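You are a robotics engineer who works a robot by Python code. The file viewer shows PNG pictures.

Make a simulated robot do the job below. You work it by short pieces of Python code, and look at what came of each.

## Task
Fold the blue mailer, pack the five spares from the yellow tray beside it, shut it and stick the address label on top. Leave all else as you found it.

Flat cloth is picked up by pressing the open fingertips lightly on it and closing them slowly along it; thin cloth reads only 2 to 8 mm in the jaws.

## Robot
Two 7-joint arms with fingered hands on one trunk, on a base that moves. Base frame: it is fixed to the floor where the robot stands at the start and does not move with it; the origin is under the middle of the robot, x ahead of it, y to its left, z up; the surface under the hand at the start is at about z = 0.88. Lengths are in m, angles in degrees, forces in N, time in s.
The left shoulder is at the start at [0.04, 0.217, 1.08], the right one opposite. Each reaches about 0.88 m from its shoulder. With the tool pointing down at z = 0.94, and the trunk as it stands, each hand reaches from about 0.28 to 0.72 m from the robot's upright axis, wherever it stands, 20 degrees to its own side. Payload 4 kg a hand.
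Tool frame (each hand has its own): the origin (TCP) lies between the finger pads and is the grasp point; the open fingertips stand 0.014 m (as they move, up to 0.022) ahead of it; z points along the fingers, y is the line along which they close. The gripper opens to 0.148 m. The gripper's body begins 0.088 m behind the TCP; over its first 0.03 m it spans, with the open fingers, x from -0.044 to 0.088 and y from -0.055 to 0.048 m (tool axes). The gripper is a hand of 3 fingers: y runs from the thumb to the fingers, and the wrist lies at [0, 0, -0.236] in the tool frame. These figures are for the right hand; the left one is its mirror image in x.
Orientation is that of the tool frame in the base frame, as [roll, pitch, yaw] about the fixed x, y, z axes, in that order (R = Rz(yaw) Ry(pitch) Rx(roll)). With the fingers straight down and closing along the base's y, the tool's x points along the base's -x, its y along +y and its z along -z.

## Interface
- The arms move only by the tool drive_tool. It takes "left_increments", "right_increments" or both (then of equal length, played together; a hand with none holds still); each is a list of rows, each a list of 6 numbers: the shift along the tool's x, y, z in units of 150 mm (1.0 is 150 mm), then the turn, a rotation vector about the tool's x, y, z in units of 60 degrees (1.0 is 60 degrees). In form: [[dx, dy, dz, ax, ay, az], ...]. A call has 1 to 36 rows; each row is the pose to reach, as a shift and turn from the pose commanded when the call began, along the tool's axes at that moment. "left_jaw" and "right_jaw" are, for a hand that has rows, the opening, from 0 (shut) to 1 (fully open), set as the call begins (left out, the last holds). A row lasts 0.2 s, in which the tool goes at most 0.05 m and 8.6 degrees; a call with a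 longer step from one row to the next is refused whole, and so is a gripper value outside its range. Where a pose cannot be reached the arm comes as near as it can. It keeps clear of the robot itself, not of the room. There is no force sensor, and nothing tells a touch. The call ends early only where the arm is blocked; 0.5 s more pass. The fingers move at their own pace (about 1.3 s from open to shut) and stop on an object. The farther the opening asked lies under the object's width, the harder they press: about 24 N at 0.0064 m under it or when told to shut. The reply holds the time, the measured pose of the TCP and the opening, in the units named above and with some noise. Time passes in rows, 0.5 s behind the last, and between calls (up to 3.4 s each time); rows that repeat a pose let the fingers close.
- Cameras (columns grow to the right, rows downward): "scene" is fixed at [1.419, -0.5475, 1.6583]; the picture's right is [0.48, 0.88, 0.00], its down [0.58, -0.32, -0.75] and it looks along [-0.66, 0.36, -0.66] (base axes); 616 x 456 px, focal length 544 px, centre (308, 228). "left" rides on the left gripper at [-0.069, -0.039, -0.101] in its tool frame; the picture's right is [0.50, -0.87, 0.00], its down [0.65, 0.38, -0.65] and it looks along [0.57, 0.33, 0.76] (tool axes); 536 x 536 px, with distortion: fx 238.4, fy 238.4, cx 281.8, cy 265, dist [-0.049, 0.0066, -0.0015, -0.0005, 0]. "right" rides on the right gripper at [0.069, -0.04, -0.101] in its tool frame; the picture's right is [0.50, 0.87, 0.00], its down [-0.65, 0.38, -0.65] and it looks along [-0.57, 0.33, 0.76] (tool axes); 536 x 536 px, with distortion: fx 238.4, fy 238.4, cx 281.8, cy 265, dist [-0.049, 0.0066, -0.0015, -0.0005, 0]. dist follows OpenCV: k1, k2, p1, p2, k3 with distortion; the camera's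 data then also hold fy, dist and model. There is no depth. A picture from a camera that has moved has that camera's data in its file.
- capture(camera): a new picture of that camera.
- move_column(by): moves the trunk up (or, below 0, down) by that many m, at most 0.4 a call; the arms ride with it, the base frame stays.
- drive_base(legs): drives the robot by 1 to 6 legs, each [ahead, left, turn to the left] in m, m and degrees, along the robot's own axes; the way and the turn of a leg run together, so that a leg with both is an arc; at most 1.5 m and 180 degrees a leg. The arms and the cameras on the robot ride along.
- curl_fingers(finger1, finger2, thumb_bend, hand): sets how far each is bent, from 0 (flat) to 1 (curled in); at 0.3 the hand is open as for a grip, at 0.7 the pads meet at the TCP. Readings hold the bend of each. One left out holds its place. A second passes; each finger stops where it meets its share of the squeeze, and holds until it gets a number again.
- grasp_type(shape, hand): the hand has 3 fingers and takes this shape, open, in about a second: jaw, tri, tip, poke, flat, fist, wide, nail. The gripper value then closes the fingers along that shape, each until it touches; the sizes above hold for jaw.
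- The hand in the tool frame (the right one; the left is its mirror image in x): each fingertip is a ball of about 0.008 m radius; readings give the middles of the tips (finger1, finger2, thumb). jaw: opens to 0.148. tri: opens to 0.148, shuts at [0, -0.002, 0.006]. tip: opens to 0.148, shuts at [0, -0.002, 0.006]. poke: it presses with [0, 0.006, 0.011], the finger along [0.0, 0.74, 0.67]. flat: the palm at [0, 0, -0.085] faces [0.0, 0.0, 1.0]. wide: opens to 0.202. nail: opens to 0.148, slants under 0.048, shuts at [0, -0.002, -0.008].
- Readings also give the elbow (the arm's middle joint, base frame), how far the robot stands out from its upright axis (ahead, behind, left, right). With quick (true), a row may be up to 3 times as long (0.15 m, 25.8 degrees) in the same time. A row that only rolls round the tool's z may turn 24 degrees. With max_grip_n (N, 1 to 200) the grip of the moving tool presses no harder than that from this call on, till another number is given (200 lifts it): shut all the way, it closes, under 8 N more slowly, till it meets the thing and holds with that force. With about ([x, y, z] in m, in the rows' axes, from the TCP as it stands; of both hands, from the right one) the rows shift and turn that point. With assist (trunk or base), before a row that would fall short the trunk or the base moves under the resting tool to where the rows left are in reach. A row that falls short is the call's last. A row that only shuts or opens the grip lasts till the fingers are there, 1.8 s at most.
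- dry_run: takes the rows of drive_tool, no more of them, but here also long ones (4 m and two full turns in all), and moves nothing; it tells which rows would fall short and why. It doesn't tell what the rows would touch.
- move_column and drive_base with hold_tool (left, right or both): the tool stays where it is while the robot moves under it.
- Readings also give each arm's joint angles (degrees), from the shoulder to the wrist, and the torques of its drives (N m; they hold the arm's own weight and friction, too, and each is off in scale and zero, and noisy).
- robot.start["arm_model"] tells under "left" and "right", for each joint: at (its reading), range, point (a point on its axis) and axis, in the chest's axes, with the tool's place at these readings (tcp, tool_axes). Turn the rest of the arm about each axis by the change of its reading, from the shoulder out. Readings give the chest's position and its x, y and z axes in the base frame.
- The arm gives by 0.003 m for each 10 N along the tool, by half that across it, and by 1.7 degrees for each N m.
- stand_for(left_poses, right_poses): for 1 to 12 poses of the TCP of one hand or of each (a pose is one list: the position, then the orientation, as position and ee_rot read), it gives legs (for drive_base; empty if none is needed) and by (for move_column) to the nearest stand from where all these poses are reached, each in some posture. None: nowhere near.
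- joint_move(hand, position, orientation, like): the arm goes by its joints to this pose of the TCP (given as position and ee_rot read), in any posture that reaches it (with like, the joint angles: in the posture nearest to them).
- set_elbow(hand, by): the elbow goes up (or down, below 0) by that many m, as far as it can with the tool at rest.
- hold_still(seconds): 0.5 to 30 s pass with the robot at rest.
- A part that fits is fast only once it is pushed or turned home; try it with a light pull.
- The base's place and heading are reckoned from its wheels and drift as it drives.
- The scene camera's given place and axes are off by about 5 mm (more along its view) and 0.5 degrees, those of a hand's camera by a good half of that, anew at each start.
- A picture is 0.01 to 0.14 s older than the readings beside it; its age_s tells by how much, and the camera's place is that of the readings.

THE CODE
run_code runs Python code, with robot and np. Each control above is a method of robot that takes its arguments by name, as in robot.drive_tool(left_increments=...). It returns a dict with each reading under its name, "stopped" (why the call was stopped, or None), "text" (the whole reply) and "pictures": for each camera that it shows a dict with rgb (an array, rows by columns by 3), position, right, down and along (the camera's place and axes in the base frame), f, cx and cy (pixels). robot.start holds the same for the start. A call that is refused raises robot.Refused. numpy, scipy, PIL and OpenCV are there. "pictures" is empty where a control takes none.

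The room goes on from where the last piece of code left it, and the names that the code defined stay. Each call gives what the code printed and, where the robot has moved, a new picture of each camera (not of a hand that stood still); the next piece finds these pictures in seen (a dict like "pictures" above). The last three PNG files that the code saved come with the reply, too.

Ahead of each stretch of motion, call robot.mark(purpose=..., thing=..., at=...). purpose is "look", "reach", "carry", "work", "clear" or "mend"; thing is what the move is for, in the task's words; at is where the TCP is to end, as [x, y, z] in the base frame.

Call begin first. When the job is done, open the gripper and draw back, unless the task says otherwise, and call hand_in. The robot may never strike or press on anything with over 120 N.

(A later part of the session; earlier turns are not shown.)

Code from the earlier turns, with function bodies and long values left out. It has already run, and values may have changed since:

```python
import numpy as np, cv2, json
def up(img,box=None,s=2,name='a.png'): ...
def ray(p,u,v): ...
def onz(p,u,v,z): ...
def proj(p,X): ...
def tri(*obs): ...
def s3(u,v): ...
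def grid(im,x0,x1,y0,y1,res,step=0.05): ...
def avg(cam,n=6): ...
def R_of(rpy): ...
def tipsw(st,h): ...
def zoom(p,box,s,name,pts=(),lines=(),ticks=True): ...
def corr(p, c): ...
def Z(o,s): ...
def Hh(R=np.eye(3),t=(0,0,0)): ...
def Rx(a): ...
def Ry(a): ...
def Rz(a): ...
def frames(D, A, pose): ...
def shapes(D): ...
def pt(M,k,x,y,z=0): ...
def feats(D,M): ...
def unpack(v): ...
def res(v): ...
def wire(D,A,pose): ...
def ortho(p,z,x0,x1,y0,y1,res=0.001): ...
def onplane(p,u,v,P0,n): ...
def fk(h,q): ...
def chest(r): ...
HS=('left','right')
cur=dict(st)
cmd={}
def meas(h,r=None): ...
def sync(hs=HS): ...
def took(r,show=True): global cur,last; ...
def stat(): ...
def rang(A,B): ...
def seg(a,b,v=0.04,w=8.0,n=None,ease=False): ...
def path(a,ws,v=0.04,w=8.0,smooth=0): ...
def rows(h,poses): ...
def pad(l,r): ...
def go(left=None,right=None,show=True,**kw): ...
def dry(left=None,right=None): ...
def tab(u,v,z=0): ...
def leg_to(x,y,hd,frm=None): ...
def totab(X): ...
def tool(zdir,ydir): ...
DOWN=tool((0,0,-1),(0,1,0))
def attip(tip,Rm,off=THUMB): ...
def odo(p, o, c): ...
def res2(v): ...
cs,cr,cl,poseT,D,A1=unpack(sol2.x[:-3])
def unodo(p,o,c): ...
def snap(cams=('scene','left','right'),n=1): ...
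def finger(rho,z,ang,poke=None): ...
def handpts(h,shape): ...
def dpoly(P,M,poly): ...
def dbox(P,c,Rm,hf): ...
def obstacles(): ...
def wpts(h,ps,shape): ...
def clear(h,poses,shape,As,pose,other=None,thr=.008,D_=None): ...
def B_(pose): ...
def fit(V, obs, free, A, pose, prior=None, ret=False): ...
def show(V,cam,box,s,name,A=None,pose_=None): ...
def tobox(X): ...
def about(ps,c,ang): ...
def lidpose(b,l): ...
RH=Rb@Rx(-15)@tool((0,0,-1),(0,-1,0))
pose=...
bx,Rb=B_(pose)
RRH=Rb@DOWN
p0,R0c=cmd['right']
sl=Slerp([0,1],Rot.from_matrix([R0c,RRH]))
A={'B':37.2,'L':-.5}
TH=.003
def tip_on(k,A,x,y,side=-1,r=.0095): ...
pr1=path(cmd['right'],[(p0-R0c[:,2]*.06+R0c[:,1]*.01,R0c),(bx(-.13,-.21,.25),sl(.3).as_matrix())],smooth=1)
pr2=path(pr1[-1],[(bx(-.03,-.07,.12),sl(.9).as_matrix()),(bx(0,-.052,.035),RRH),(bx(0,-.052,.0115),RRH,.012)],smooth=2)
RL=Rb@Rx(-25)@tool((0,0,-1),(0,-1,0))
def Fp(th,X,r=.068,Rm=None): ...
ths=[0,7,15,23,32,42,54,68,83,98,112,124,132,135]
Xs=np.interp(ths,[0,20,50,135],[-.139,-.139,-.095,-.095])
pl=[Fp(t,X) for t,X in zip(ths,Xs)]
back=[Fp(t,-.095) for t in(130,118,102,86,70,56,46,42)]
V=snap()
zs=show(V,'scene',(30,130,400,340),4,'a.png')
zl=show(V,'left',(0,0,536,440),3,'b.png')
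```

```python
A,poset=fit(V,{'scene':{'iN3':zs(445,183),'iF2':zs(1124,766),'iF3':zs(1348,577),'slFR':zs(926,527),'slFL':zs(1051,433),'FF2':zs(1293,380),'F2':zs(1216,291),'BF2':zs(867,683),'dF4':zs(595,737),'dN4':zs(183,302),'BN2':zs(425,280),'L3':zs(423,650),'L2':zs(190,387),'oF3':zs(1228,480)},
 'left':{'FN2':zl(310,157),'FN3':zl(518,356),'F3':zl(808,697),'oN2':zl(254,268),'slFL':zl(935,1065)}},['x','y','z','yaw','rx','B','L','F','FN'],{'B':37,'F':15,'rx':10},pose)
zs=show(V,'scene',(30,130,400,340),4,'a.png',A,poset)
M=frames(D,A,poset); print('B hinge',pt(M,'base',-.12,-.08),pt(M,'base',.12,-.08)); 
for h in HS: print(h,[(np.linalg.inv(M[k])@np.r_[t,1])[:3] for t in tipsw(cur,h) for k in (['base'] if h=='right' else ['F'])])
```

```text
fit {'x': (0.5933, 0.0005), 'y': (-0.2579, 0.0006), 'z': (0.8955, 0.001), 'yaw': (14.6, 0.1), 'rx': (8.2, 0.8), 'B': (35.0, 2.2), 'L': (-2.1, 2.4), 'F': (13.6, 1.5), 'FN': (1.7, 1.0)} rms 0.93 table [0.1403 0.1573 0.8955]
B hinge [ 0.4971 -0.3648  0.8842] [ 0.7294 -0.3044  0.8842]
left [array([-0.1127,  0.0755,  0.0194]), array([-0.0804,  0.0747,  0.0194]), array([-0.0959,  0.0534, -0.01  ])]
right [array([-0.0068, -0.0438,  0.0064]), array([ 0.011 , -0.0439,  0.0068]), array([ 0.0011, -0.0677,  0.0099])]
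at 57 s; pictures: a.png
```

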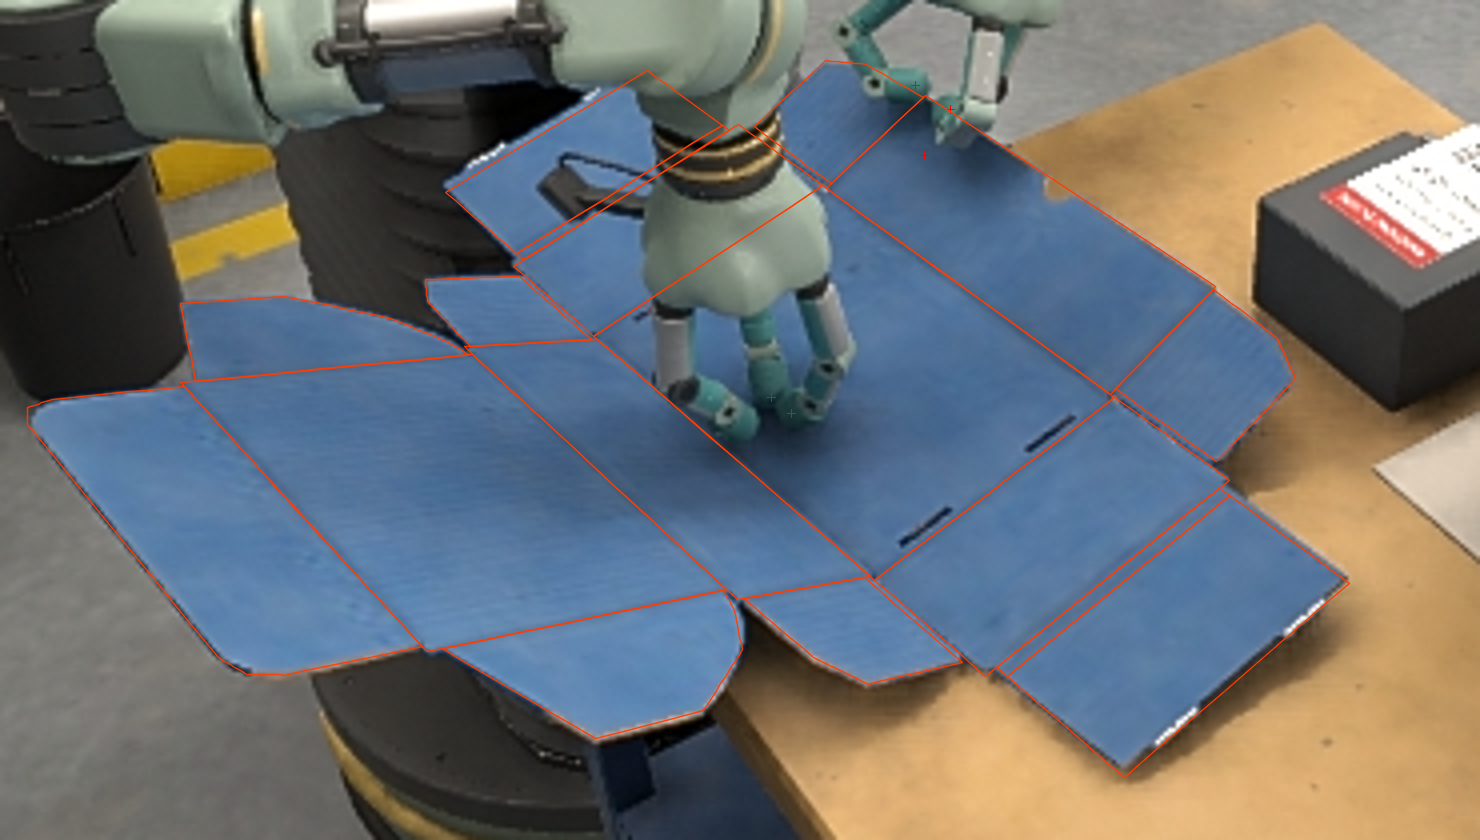

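```python
pose=np.array([.5931,-.2572,.8826,14.6]); bx,Rb=B_(pose); A={'B':35,'L':-1}
RL=Rb@Rx(-25)@tool((0,0,-1),(0,-1,0)); RRH=Rb@Rx(6)@DOWN
cmd['right']=(cmd['right'][0]+[.001,.001,0],cmd['right'][1])
pr=path(cmd['right'],[(bx(0,-.045,.027),None),(bx(0,-.016,.029),RRH,.02),(bx(0,-.014,.008),RRH,.008)])
pl=[cmd['left']]*2+seg(cmd['left'],Fp(35,-.095),n=len(pr)-2)
robot.mark(purpose='mend',thing='blue mailer',at=list(pr[-1][0]))
r=go(pl,pr)
V=snap(('scene',)); zs=show(V,'scene',(100,80,400,340),4,'a.png',{**A,'F':35},pose)
```

```text
left [ 0.4643 -0.1387  0.9115] [154.8, -0.2, 14.6] err mm [ 0.7 -1.6 -1.1] deg [-0.2  0.2  0.1] gap 0.0002 bend [0.78, 0.78, 0.87] 
   q [78.1, 43.0, -64.1, 117.9, -117.6, 102.2, 139.3] tau [17.91, 4.38, 8.88, -0.62, 0.33, -0.29, 0.08] elb [0.3021, 0.1841, 1.0316]
right [ 0.5975 -0.2725  0.9005] [174.2, 0.2, -165.7] err mm [ 0.9 -1.8  9.9] deg [ 0.2 -0.2  0.3] gap 0.0077 bend [0.67, 0.68, 0.68] 
   q [93.1, 16.6, -84.3, 76.7, -122.4, 112.7, 106.3] tau [7.94, -2.71, 1.0, 0.85, 0.36, -0.63, -0.02] elb [0.4644, -0.5386, 1.0995]
t 59.1 chest [0.0389, -0.2966, 1.0797]
at 59 s; pictures: scene, right, left, a.png
```

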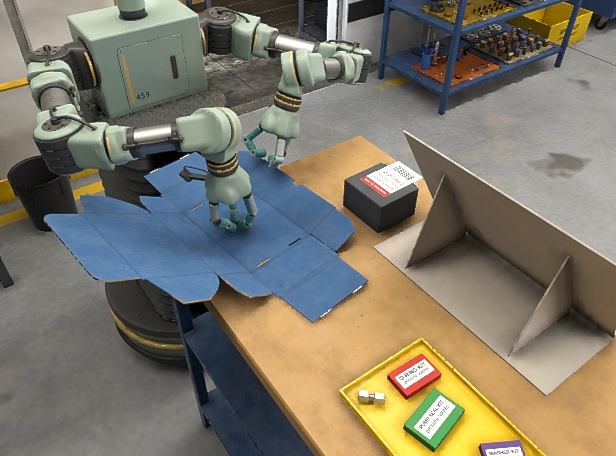

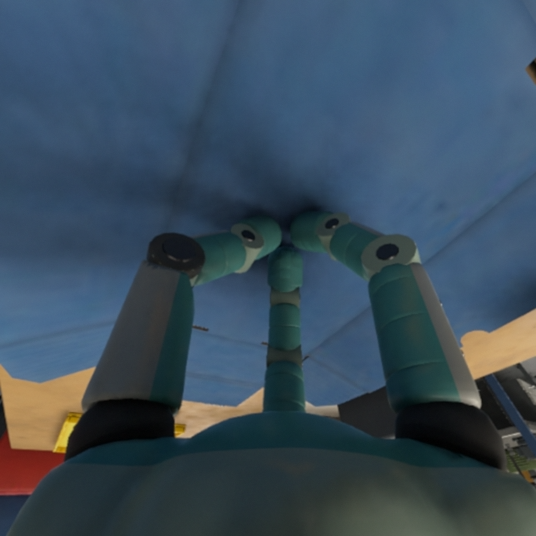

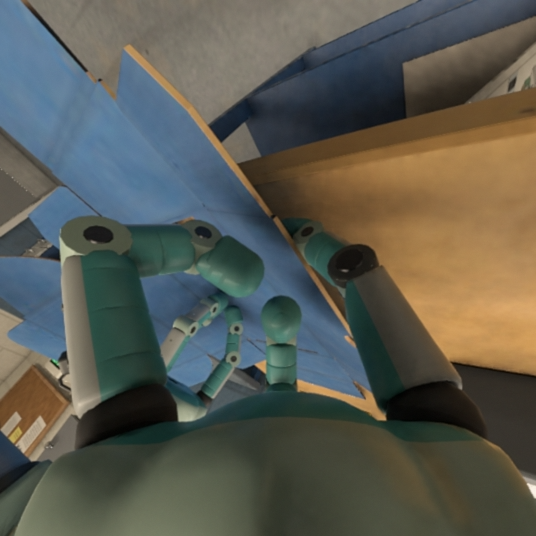

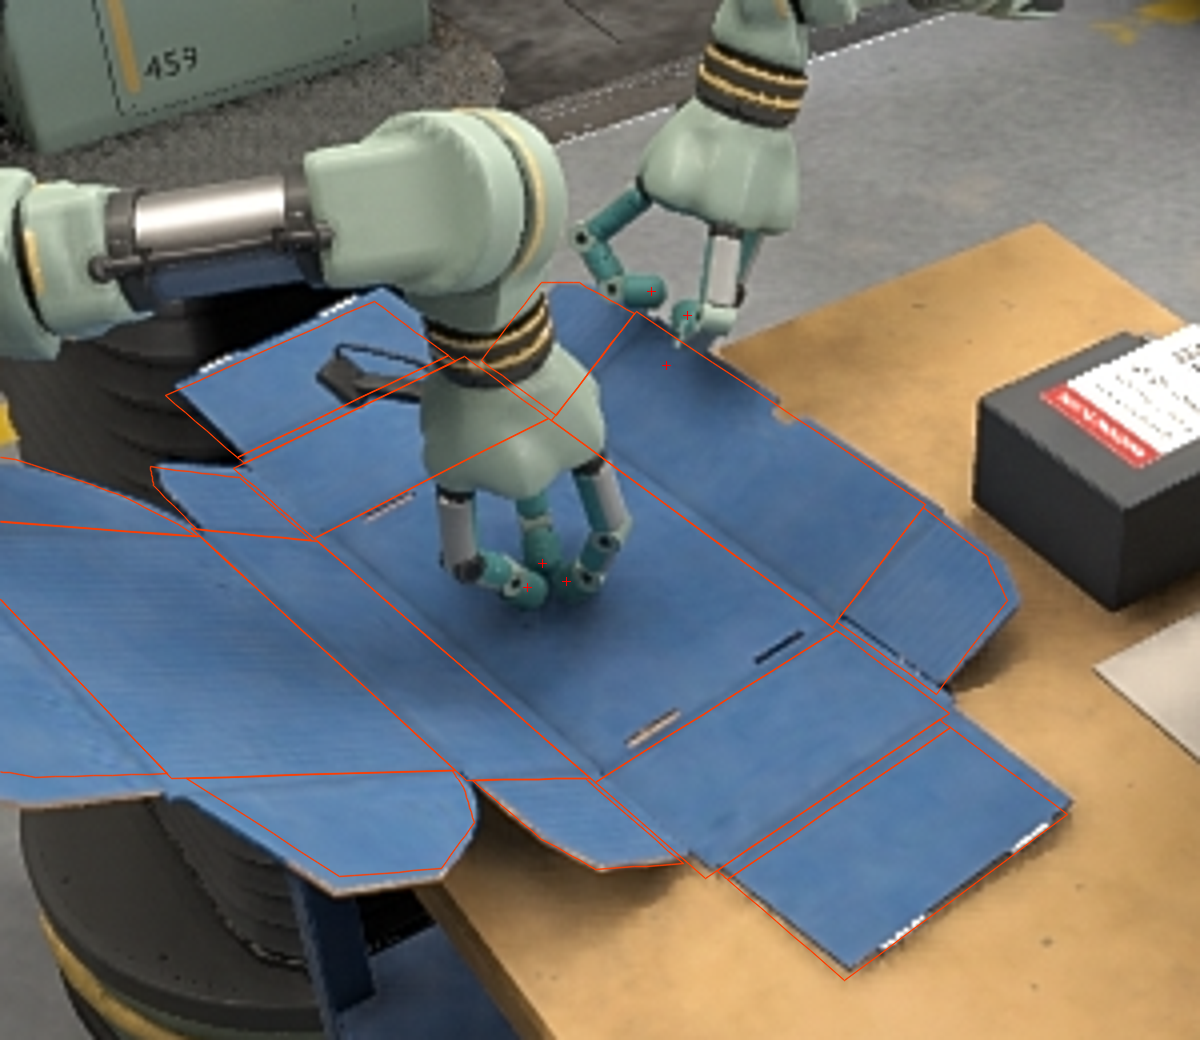

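```python
A,poset=fit(V,{'scene':{'iN3':zs(175,386),'iF2':zs(850,968),'iF3':zs(1073,803),'slFR':zs(653,728),'slFL':zs(779,647),'slNR':zs(389,506),'FF2':zs(1019,604),'F2':zs(937,506),'BF2':zs(600,866),'dF4':zs(335,890),'L3':zs(165,795),'oF3':zs(955,700)}},['x','y','yaw','rx','B','F'],{'B':35,'L':-1,'F':30,'rx':2},pose+[0,0,.003,0])
pose=np.r_[poset[:2],.8826,poset[3]]; bx,Rb=B_(pose); A['rx']=0; A0={'B':A['B'],'L':-1}
pr=[(cmd['right'][0]+[0,0,-.003],cmd['right'][1]),(cmd['right'][0]+[0,0,-.005],cmd['right'][1])]
pl=[cmd['left']]+[Fp(t,-.095) for t in(36,41,49,58,68,78,86,90)]
robot.mark(purpose='work',thing='blue mailer',at=list(pl[-1][0]))
r=go(pl,pr)
V=snap(('scene','left')); zs=show(V,'scene',(100,80,400,340),4,'a.png',{**A0,'F':90},pose); zl=show(V,'left',(0,0,536,440),2,'b.png',{**A0,'F':90},pose)
```

```text
fit {'x': (0.5908, 0.0009), 'y': (-0.252, 0.0008), 'yaw': (14.3, 0.2), 'rx': (0.5, 0.9), 'B': (32.0, 1.2), 'F': (24.2, 3.1)} rms 0.44 table [0.1385 0.1636 0.8856]
left [ 0.4735 -0.1811  0.9521] [155.0, 0.0, 14.7] err mm [-0.8 -1.1  0.2] deg [-0.   0.  -0.1] gap 0.0002 bend [0.78, 0.78, 0.9] 
   q [84.0, 35.1, -64.1, 114.1, -117.4, 106.0, 143.1] tau [18.17, -0.28, 7.81, -0.94, -0.03, -1.12, 0.02] elb [0.3365, 0.1511, 1.0582]
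right [ 0.5985 -0.2717  0.8978] [174.5, 0.4, -165.8] err mm [ 1.9 -1.  12.2] deg [ 0.5 -0.4  0.4] gap 0.0073 bend [0.68, 0.68, 0.68] 
   q [92.9, 16.5, -84.4, 76.6, -122.7, 112.5, 106.4] tau [5.43, -3.54, -0.14, 1.03, 0.52, -1.01, -0.03] elb [0.4644, -0.5386, 1.0995]
t 61.5 chest [0.0379, -0.2953, 1.0786]
at 62 s; pictures: scene, left, a.png, b.png
```

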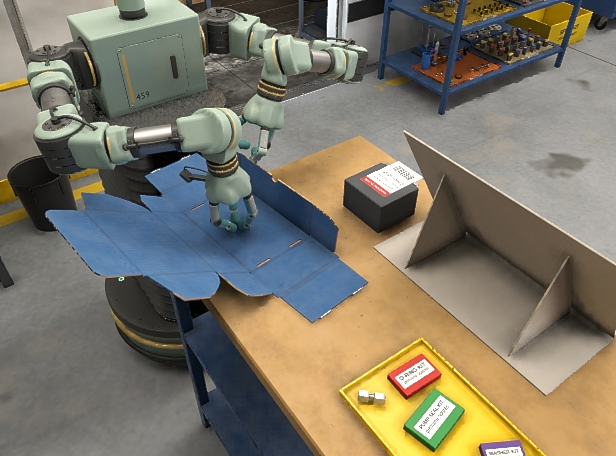

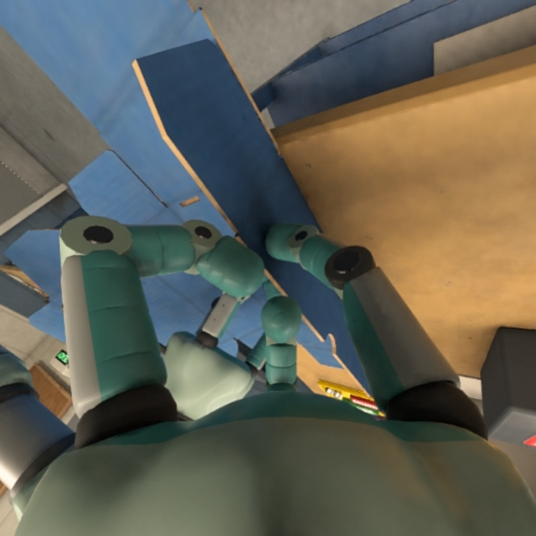

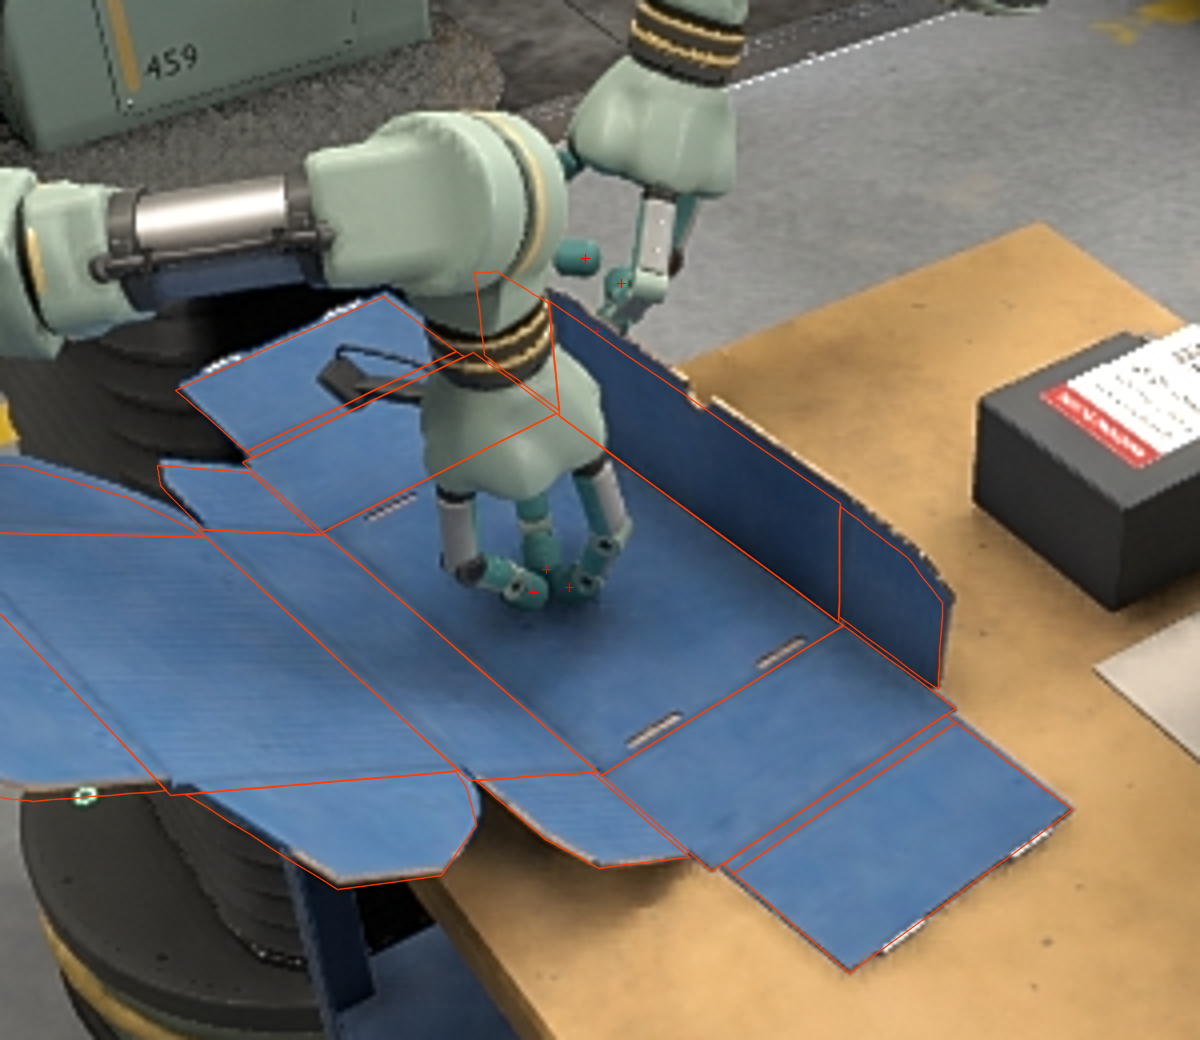

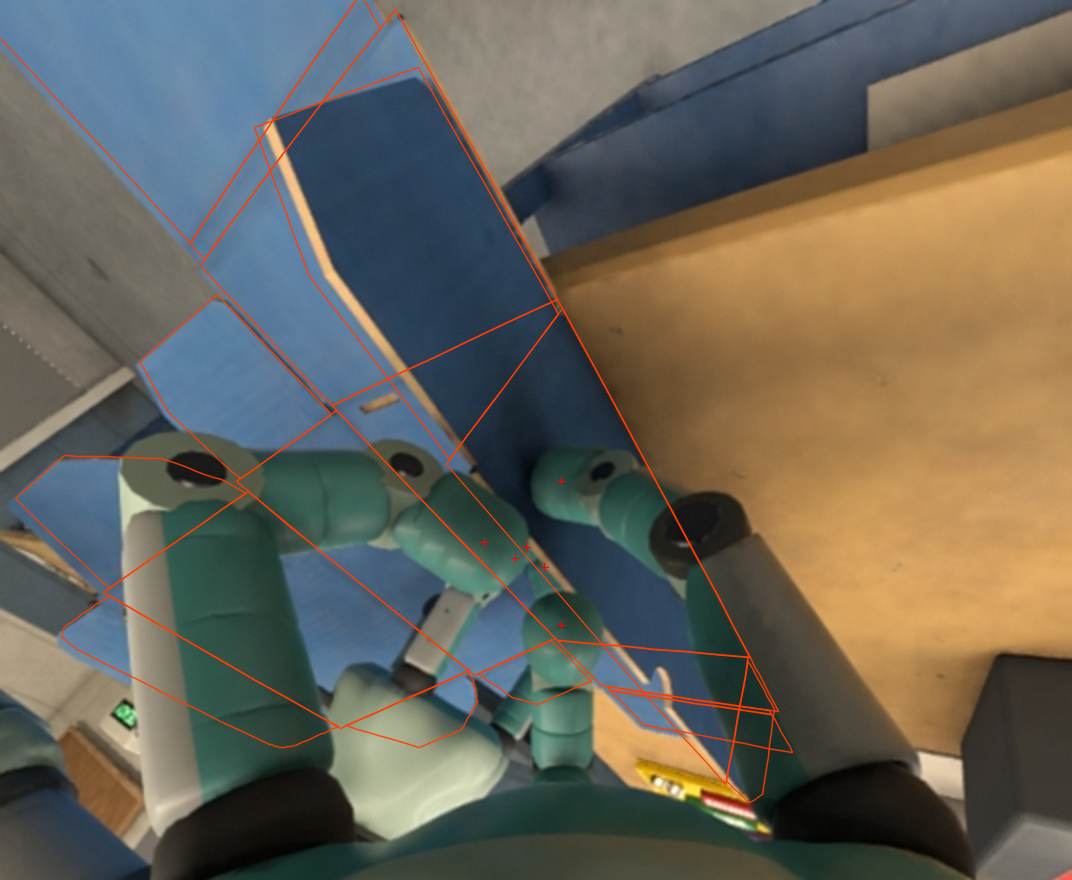

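```python
ths=[96,106,118,130,139,145]
pl=[Fp(t,-.095) for t in ths]
clear('left',pl,'poke',[{**A0,'F':t} for t in ths],pose,('right',meas('right'),0.05)); clear('right',[meas('right')]*3,0.05,[{**A0,'F':t} for t in (135,145,160)],pose)
back=[Fp(t,-.095) for t in(140,128,112,96,80,66,54,48)]
robot.mark(purpose='work',thing='blue mailer',at=list(pl[-1][0]))
r=go(pl)
V=snap(('scene','left')); zs=show(V,'scene',(100,80,400,340),4,'a.png',{**A0,'F':142},pose); zl=show(V,'left',(0,0,536,440),2,'b.png',{**A0,'F':142},pose)
```

```text
left ('thumb', 'F') min -0.3 mm at 4 rows 0 - 5
   right ('thumb', 'base') min -1.4 mm at 0 rows 0 - 2
   right ('thumb', 'table') min 1.2 mm at 0 rows 0 - 2
   right ('fingers', 'base') min 0.2 mm at 0 rows 0 - 2
   right ('fingers', 'table') min 2.8 mm at 0 rows 0 - 2
   right ('fingers', 'F') min 4.2 mm at 2 rows 2 - 2
left [ 0.4876 -0.2384  0.9383] [154.8, -0.2, 14.7] err mm [-1.9  0.8  5.2] deg [-0.2  0.2 -0. ] gap 0.0002 bend [0.78, 0.78, 0.92] 
   q [83.4, 26.3, -66.6, 109.9, -121.7, 104.1, 147.6] tau [16.2, -2.05, 4.31, -1.24, -0.33, -1.35, 0.08] elb [0.3656, 0.101, 1.0526]
right [ 0.5973 -0.2707  0.8981] [174.6, 0.5, -165.7] err mm [ 0.7  0.  12.5] deg [ 0.6 -0.5  0.2] gap 0.0073 bend [0.68, 0.68, 0.68] 
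   q [93.0, 16.3, -84.5, 76.3, -122.7, 112.5, 106.3] tau [4.99, -2.43, -1.5, 0.6, 0.57, -0.52, -0.03] elb [0.4663, -0.5354, 1.1002]
t 63.4 chest [0.0361, -0.2948, 1.0789]
at 63 s; pictures: scene, left, a.png, b.png
```

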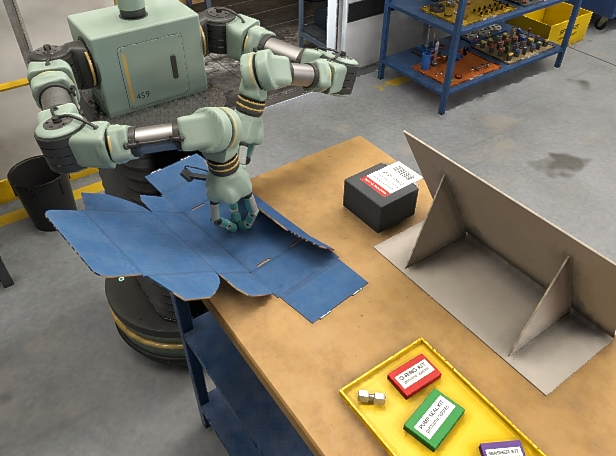

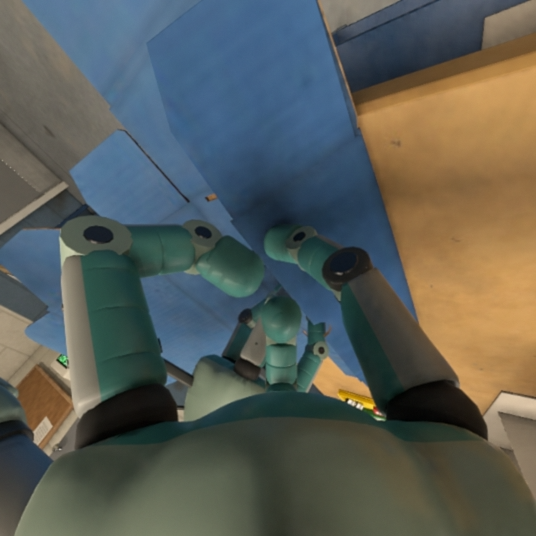

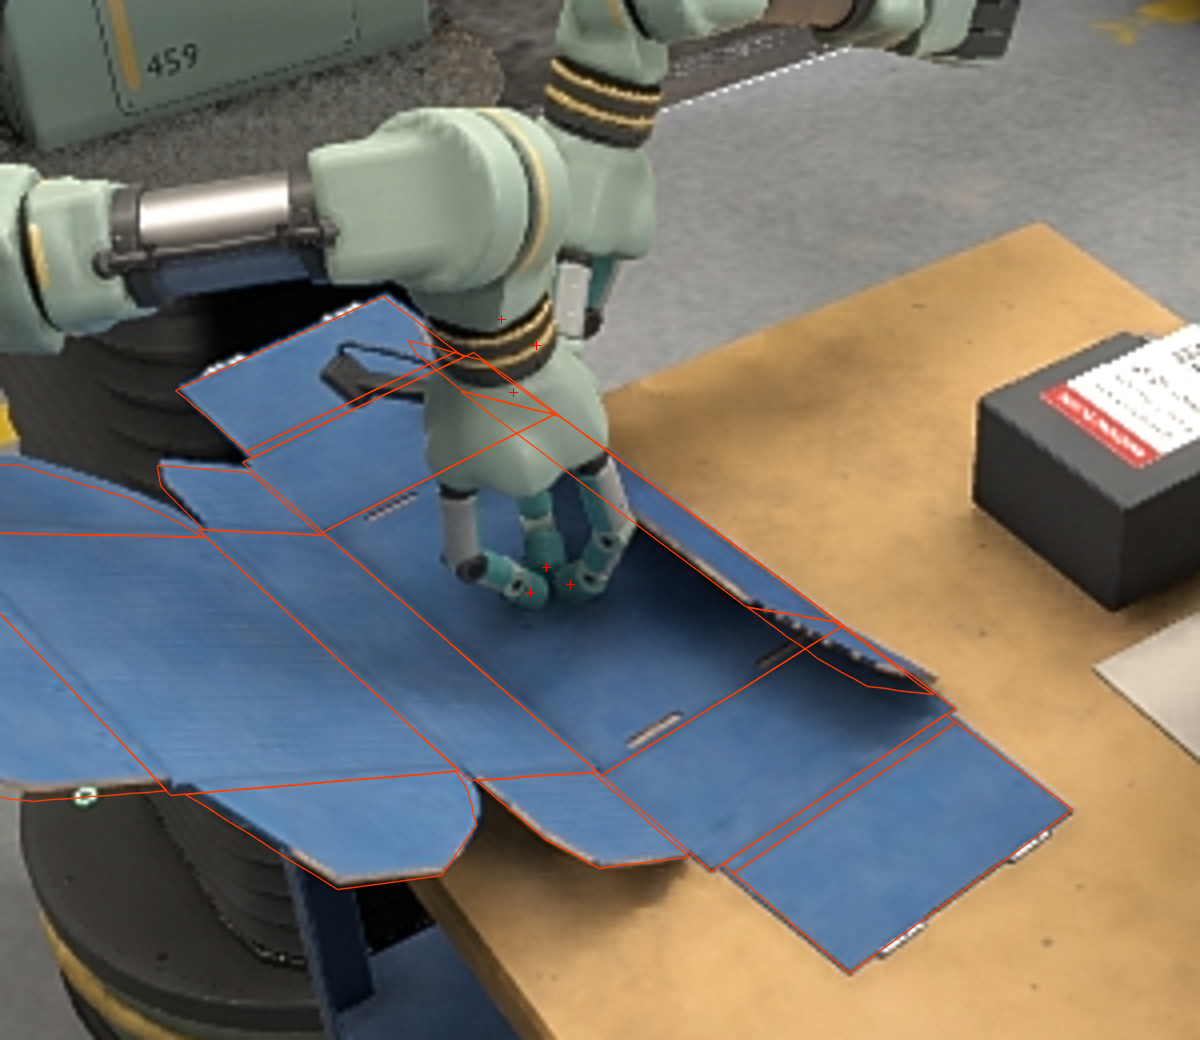

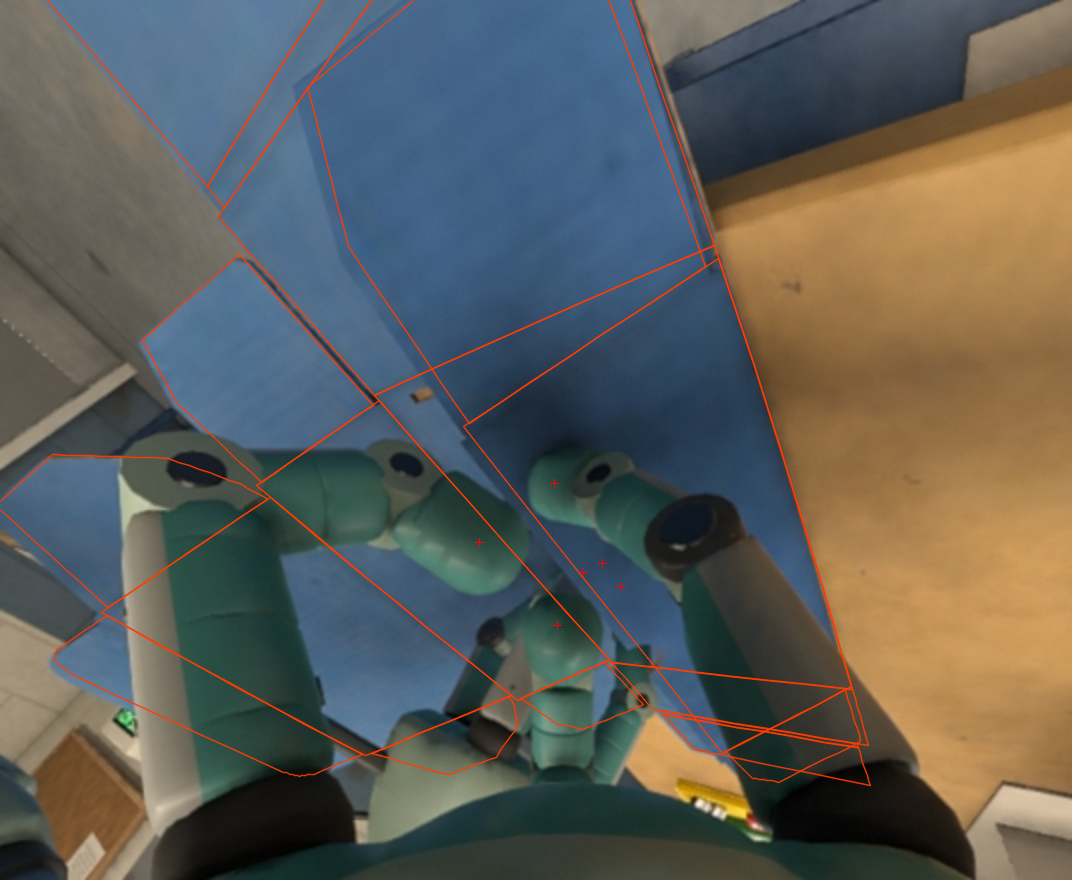

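```python
robot.mark(purpose='clear',thing='blue mailer',at=list(back[-1][0]))
r=go(back)
V=snap(('scene','left')); zs=show(V,'scene',(100,80,400,340),4,'a.png',{**A0,'F':70},pose); zl=show(V,'left',(0,0,536,440),2,'b.png',{**A0,'F':70},pose)
```

```text
left [ 0.4634 -0.1391  0.9262] [154.9, -0.1, 14.7] err mm [-0.5 -0.   0.1] deg [-0.1  0.1 -0. ] gap 0.0002 bend [0.78, 0.78, 0.91] 
   q [79.9, 42.4, -63.6, 117.2, -116.7, 103.8, 139.2] tau [15.14, 2.47, 6.01, -0.38, -0.11, -0.39, -0.02] elb [0.3032, 0.1851, 1.0399]
right [ 0.5977 -0.2712  0.8975] [174.5, 0.4, -165.8] err mm [ 1.1 -0.5 11.9] deg [ 0.5 -0.4  0.4] gap 0.0081 bend [0.68, 0.68, 0.68] 
   q [92.9, 16.4, -84.4, 76.4, -122.7, 112.5, 106.4] tau [5.21, -2.24, -0.95, 0.93, 0.44, -0.75, 0.0] elb [0.4637, -0.5354, 1.1032]
t 65.5 chest [0.0359, -0.2958, 1.079]
at 65 s; pictures: scene, left, a.png, b.png
```

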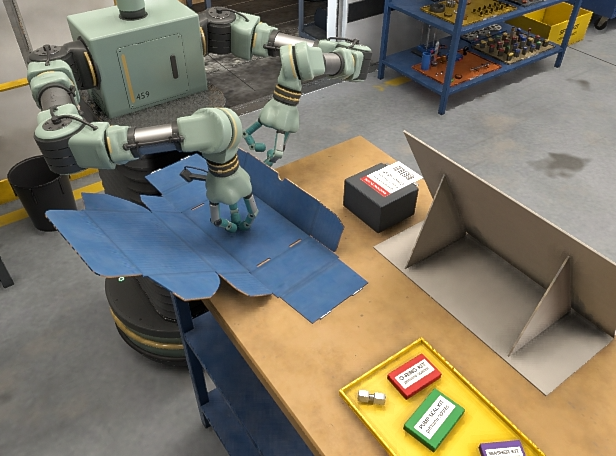

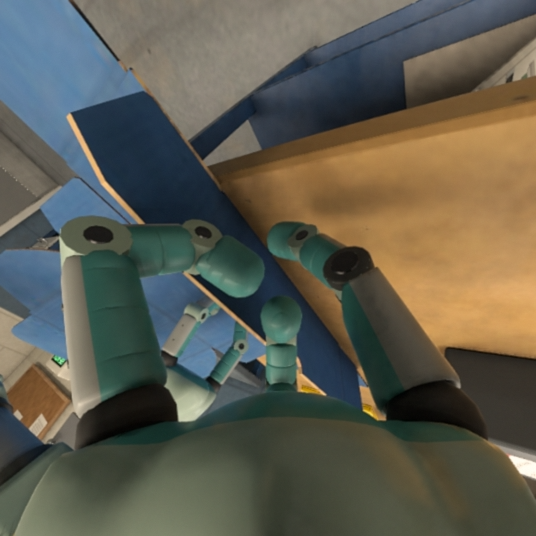

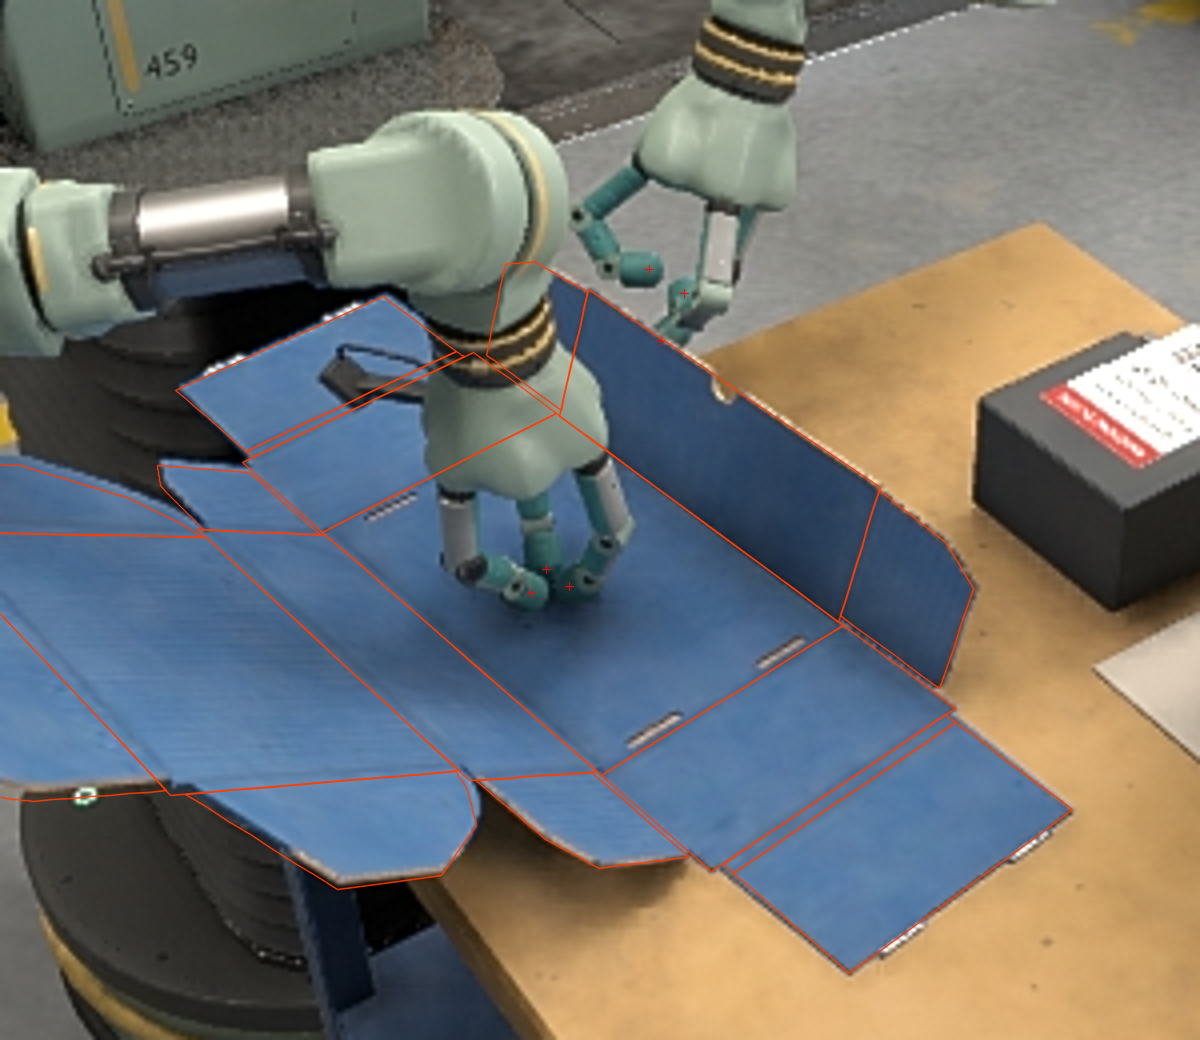

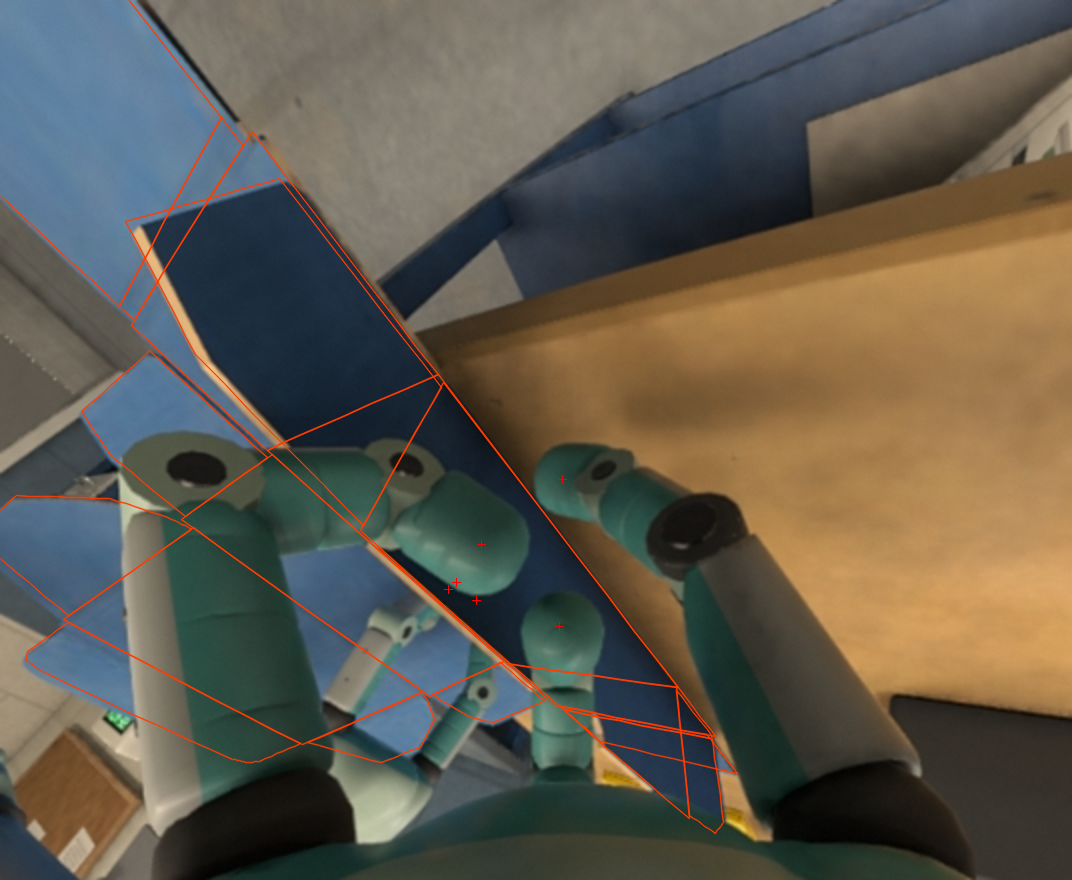

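```python
ths=[62,80,98,115,130,143,153,160]
pl=[Fp(t,-.095) for t in ths]
robot.mark(purpose='work',thing='blue mailer',at=list(pl[-1][0]))
r=go(pl,[(cmd['right'][0]+[0,0,.004],cmd['right'][1])])
V=snap(('scene','left')); zs=show(V,'scene',(100,80,400,340),4,'a.png',{**A0,'F':150},pose); zl=show(V,'left',(0,0,536,440),2,'b.png',{**A0,'F':150},pose)
```

```text
left [ 0.4896 -0.2442  0.9265] [154.8, 0.0, 14.9] err mm [-2.6  5.7  7.6] deg [-0.2  0.1 -0.3] gap 0.0002 bend [0.78, 0.78, 0.9] 
   q [82.1, 25.3, -67.2, 109.5, -123.1, 103.4, 148.2] tau [11.95, -5.5, 2.02, -2.08, -1.66, -3.15, 0.03] elb [0.3713, 0.0963, 1.0453]
right [ 0.5993 -0.2708  0.9006] [174.8, 0.7, -165.7] err mm [ 2.7 -0.1 11. ] deg [ 0.8 -0.7  0.2] gap 0.0083 bend [0.68, 0.68, 0.67] 
   q [93.2, 16.3, -84.7, 75.9, -122.7, 112.7, 105.8] tau [6.59, -4.76, 0.85, 1.79, 1.39, -0.01, 0.05] elb [0.4628, -0.5331, 1.1]
t 67.6 chest [0.0361, -0.2943, 1.0791]
at 68 s; pictures: scene, left, a.png, b.png
```

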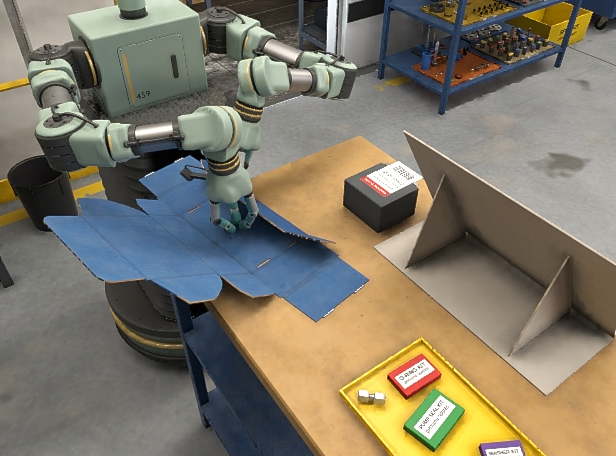

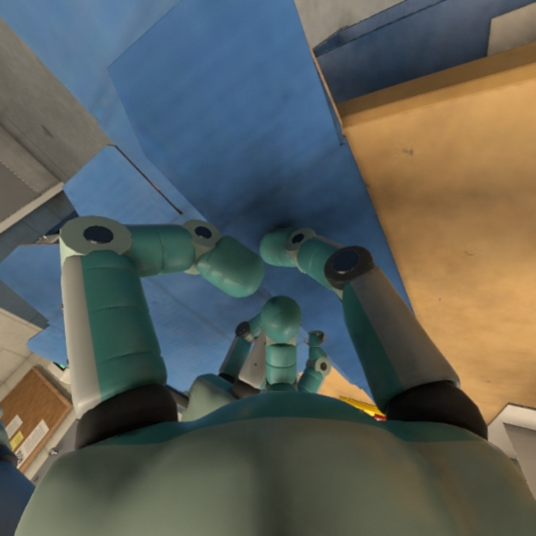

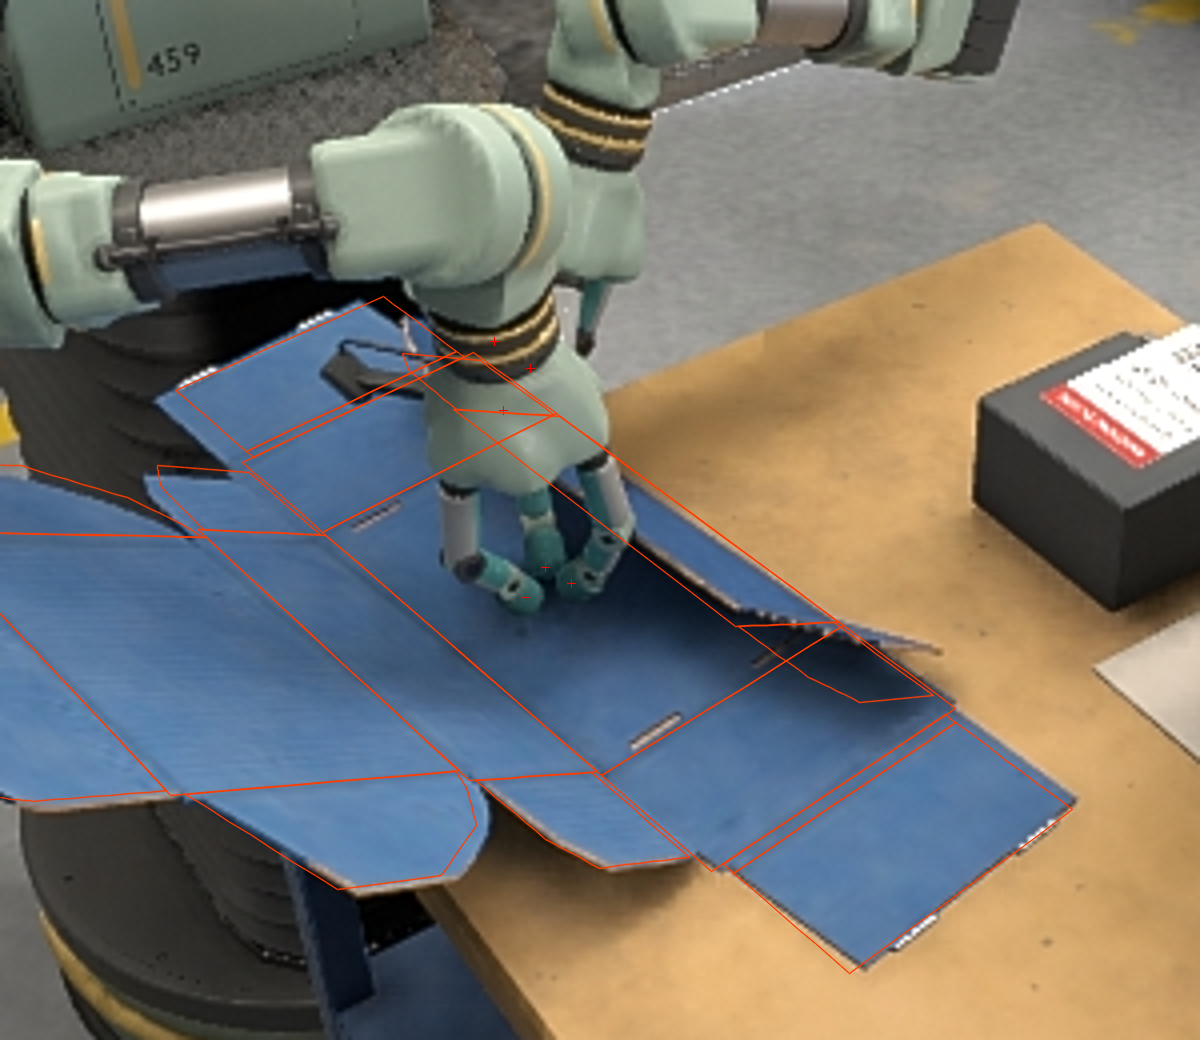

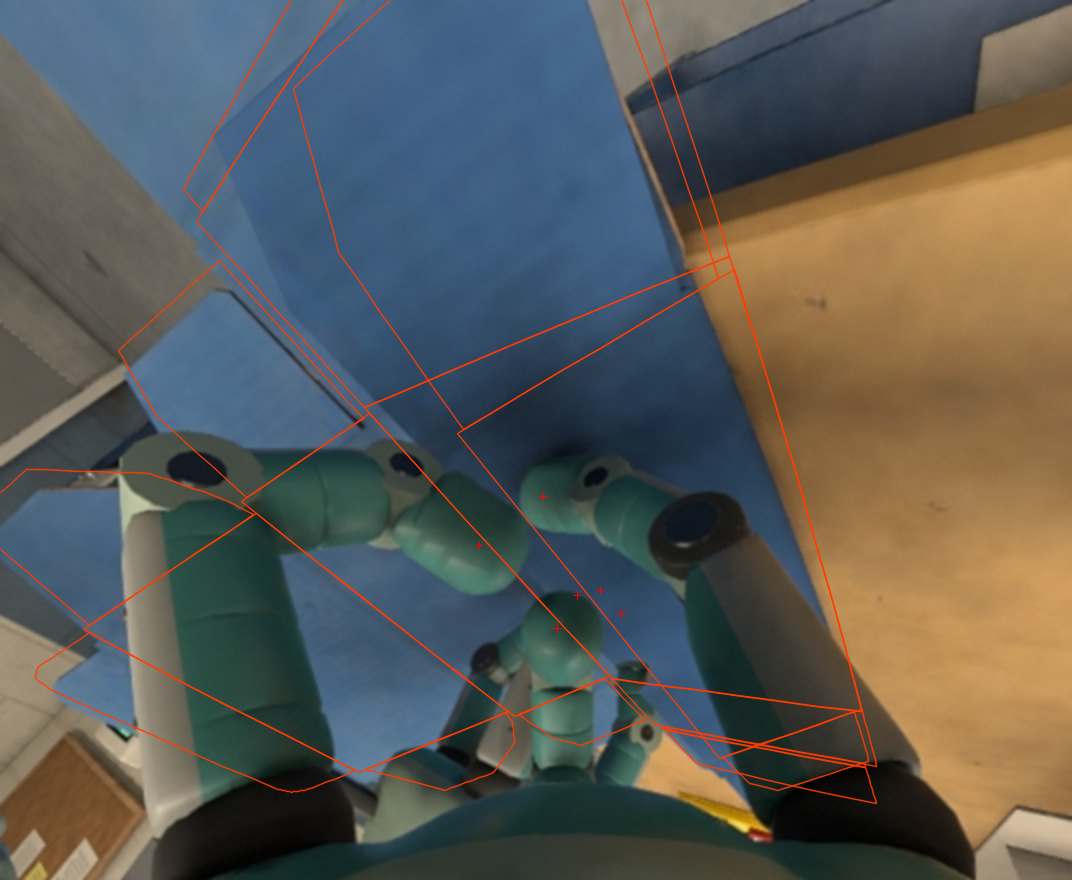

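```python
back=[Fp(t,-.095) for t in(148,134,118,100,84,70,62)]
robot.mark(purpose='clear',thing='blue mailer',at=list(back[-1][0]))
Vk=V
r=go(back)
V=snap(('scene','left'),2); zs=show(V,'scene',(30,130,400,340),4,'a.png'); zl=show(V,'left',(0,0,536,440),3,'b.png')
show(Vk,'scene',(220,190,380,300),8,'c.png')
```

```text
left [ 0.468  -0.1517  0.9377] [154.9, -0.1, 14.6] err mm [ 1.2 -1.2 -0.4] deg [-0.1  0.1  0. ] gap 0.0002 bend [0.78, 0.78, 0.89] 
   q [81.5, 40.2, -63.4, 116.4, -116.8, 105.0, 140.3] tau [15.87, 1.96, 5.64, -1.44, -0.1, -0.19, 0.02] elb [0.3133, 0.1728, 1.0484]
right [ 0.5993 -0.2725  0.8987] [174.5, 0.4, -165.7] err mm [ 2.7 -1.8  9.1] deg [ 0.5 -0.4  0.3] gap 0.0082 bend [0.68, 0.68, 0.68] 
   q [93.1, 16.5, -84.5, 76.7, -122.7, 112.6, 106.4] tau [7.44, -3.26, 1.97, 1.59, 0.94, -0.29, 0.08] elb [0.4634, -0.5387, 1.0999]
t 69.7 chest [0.0387, -0.2953, 1.0791]
at 70 s; pictures: scene, left, a.png, b.png, c.png
```

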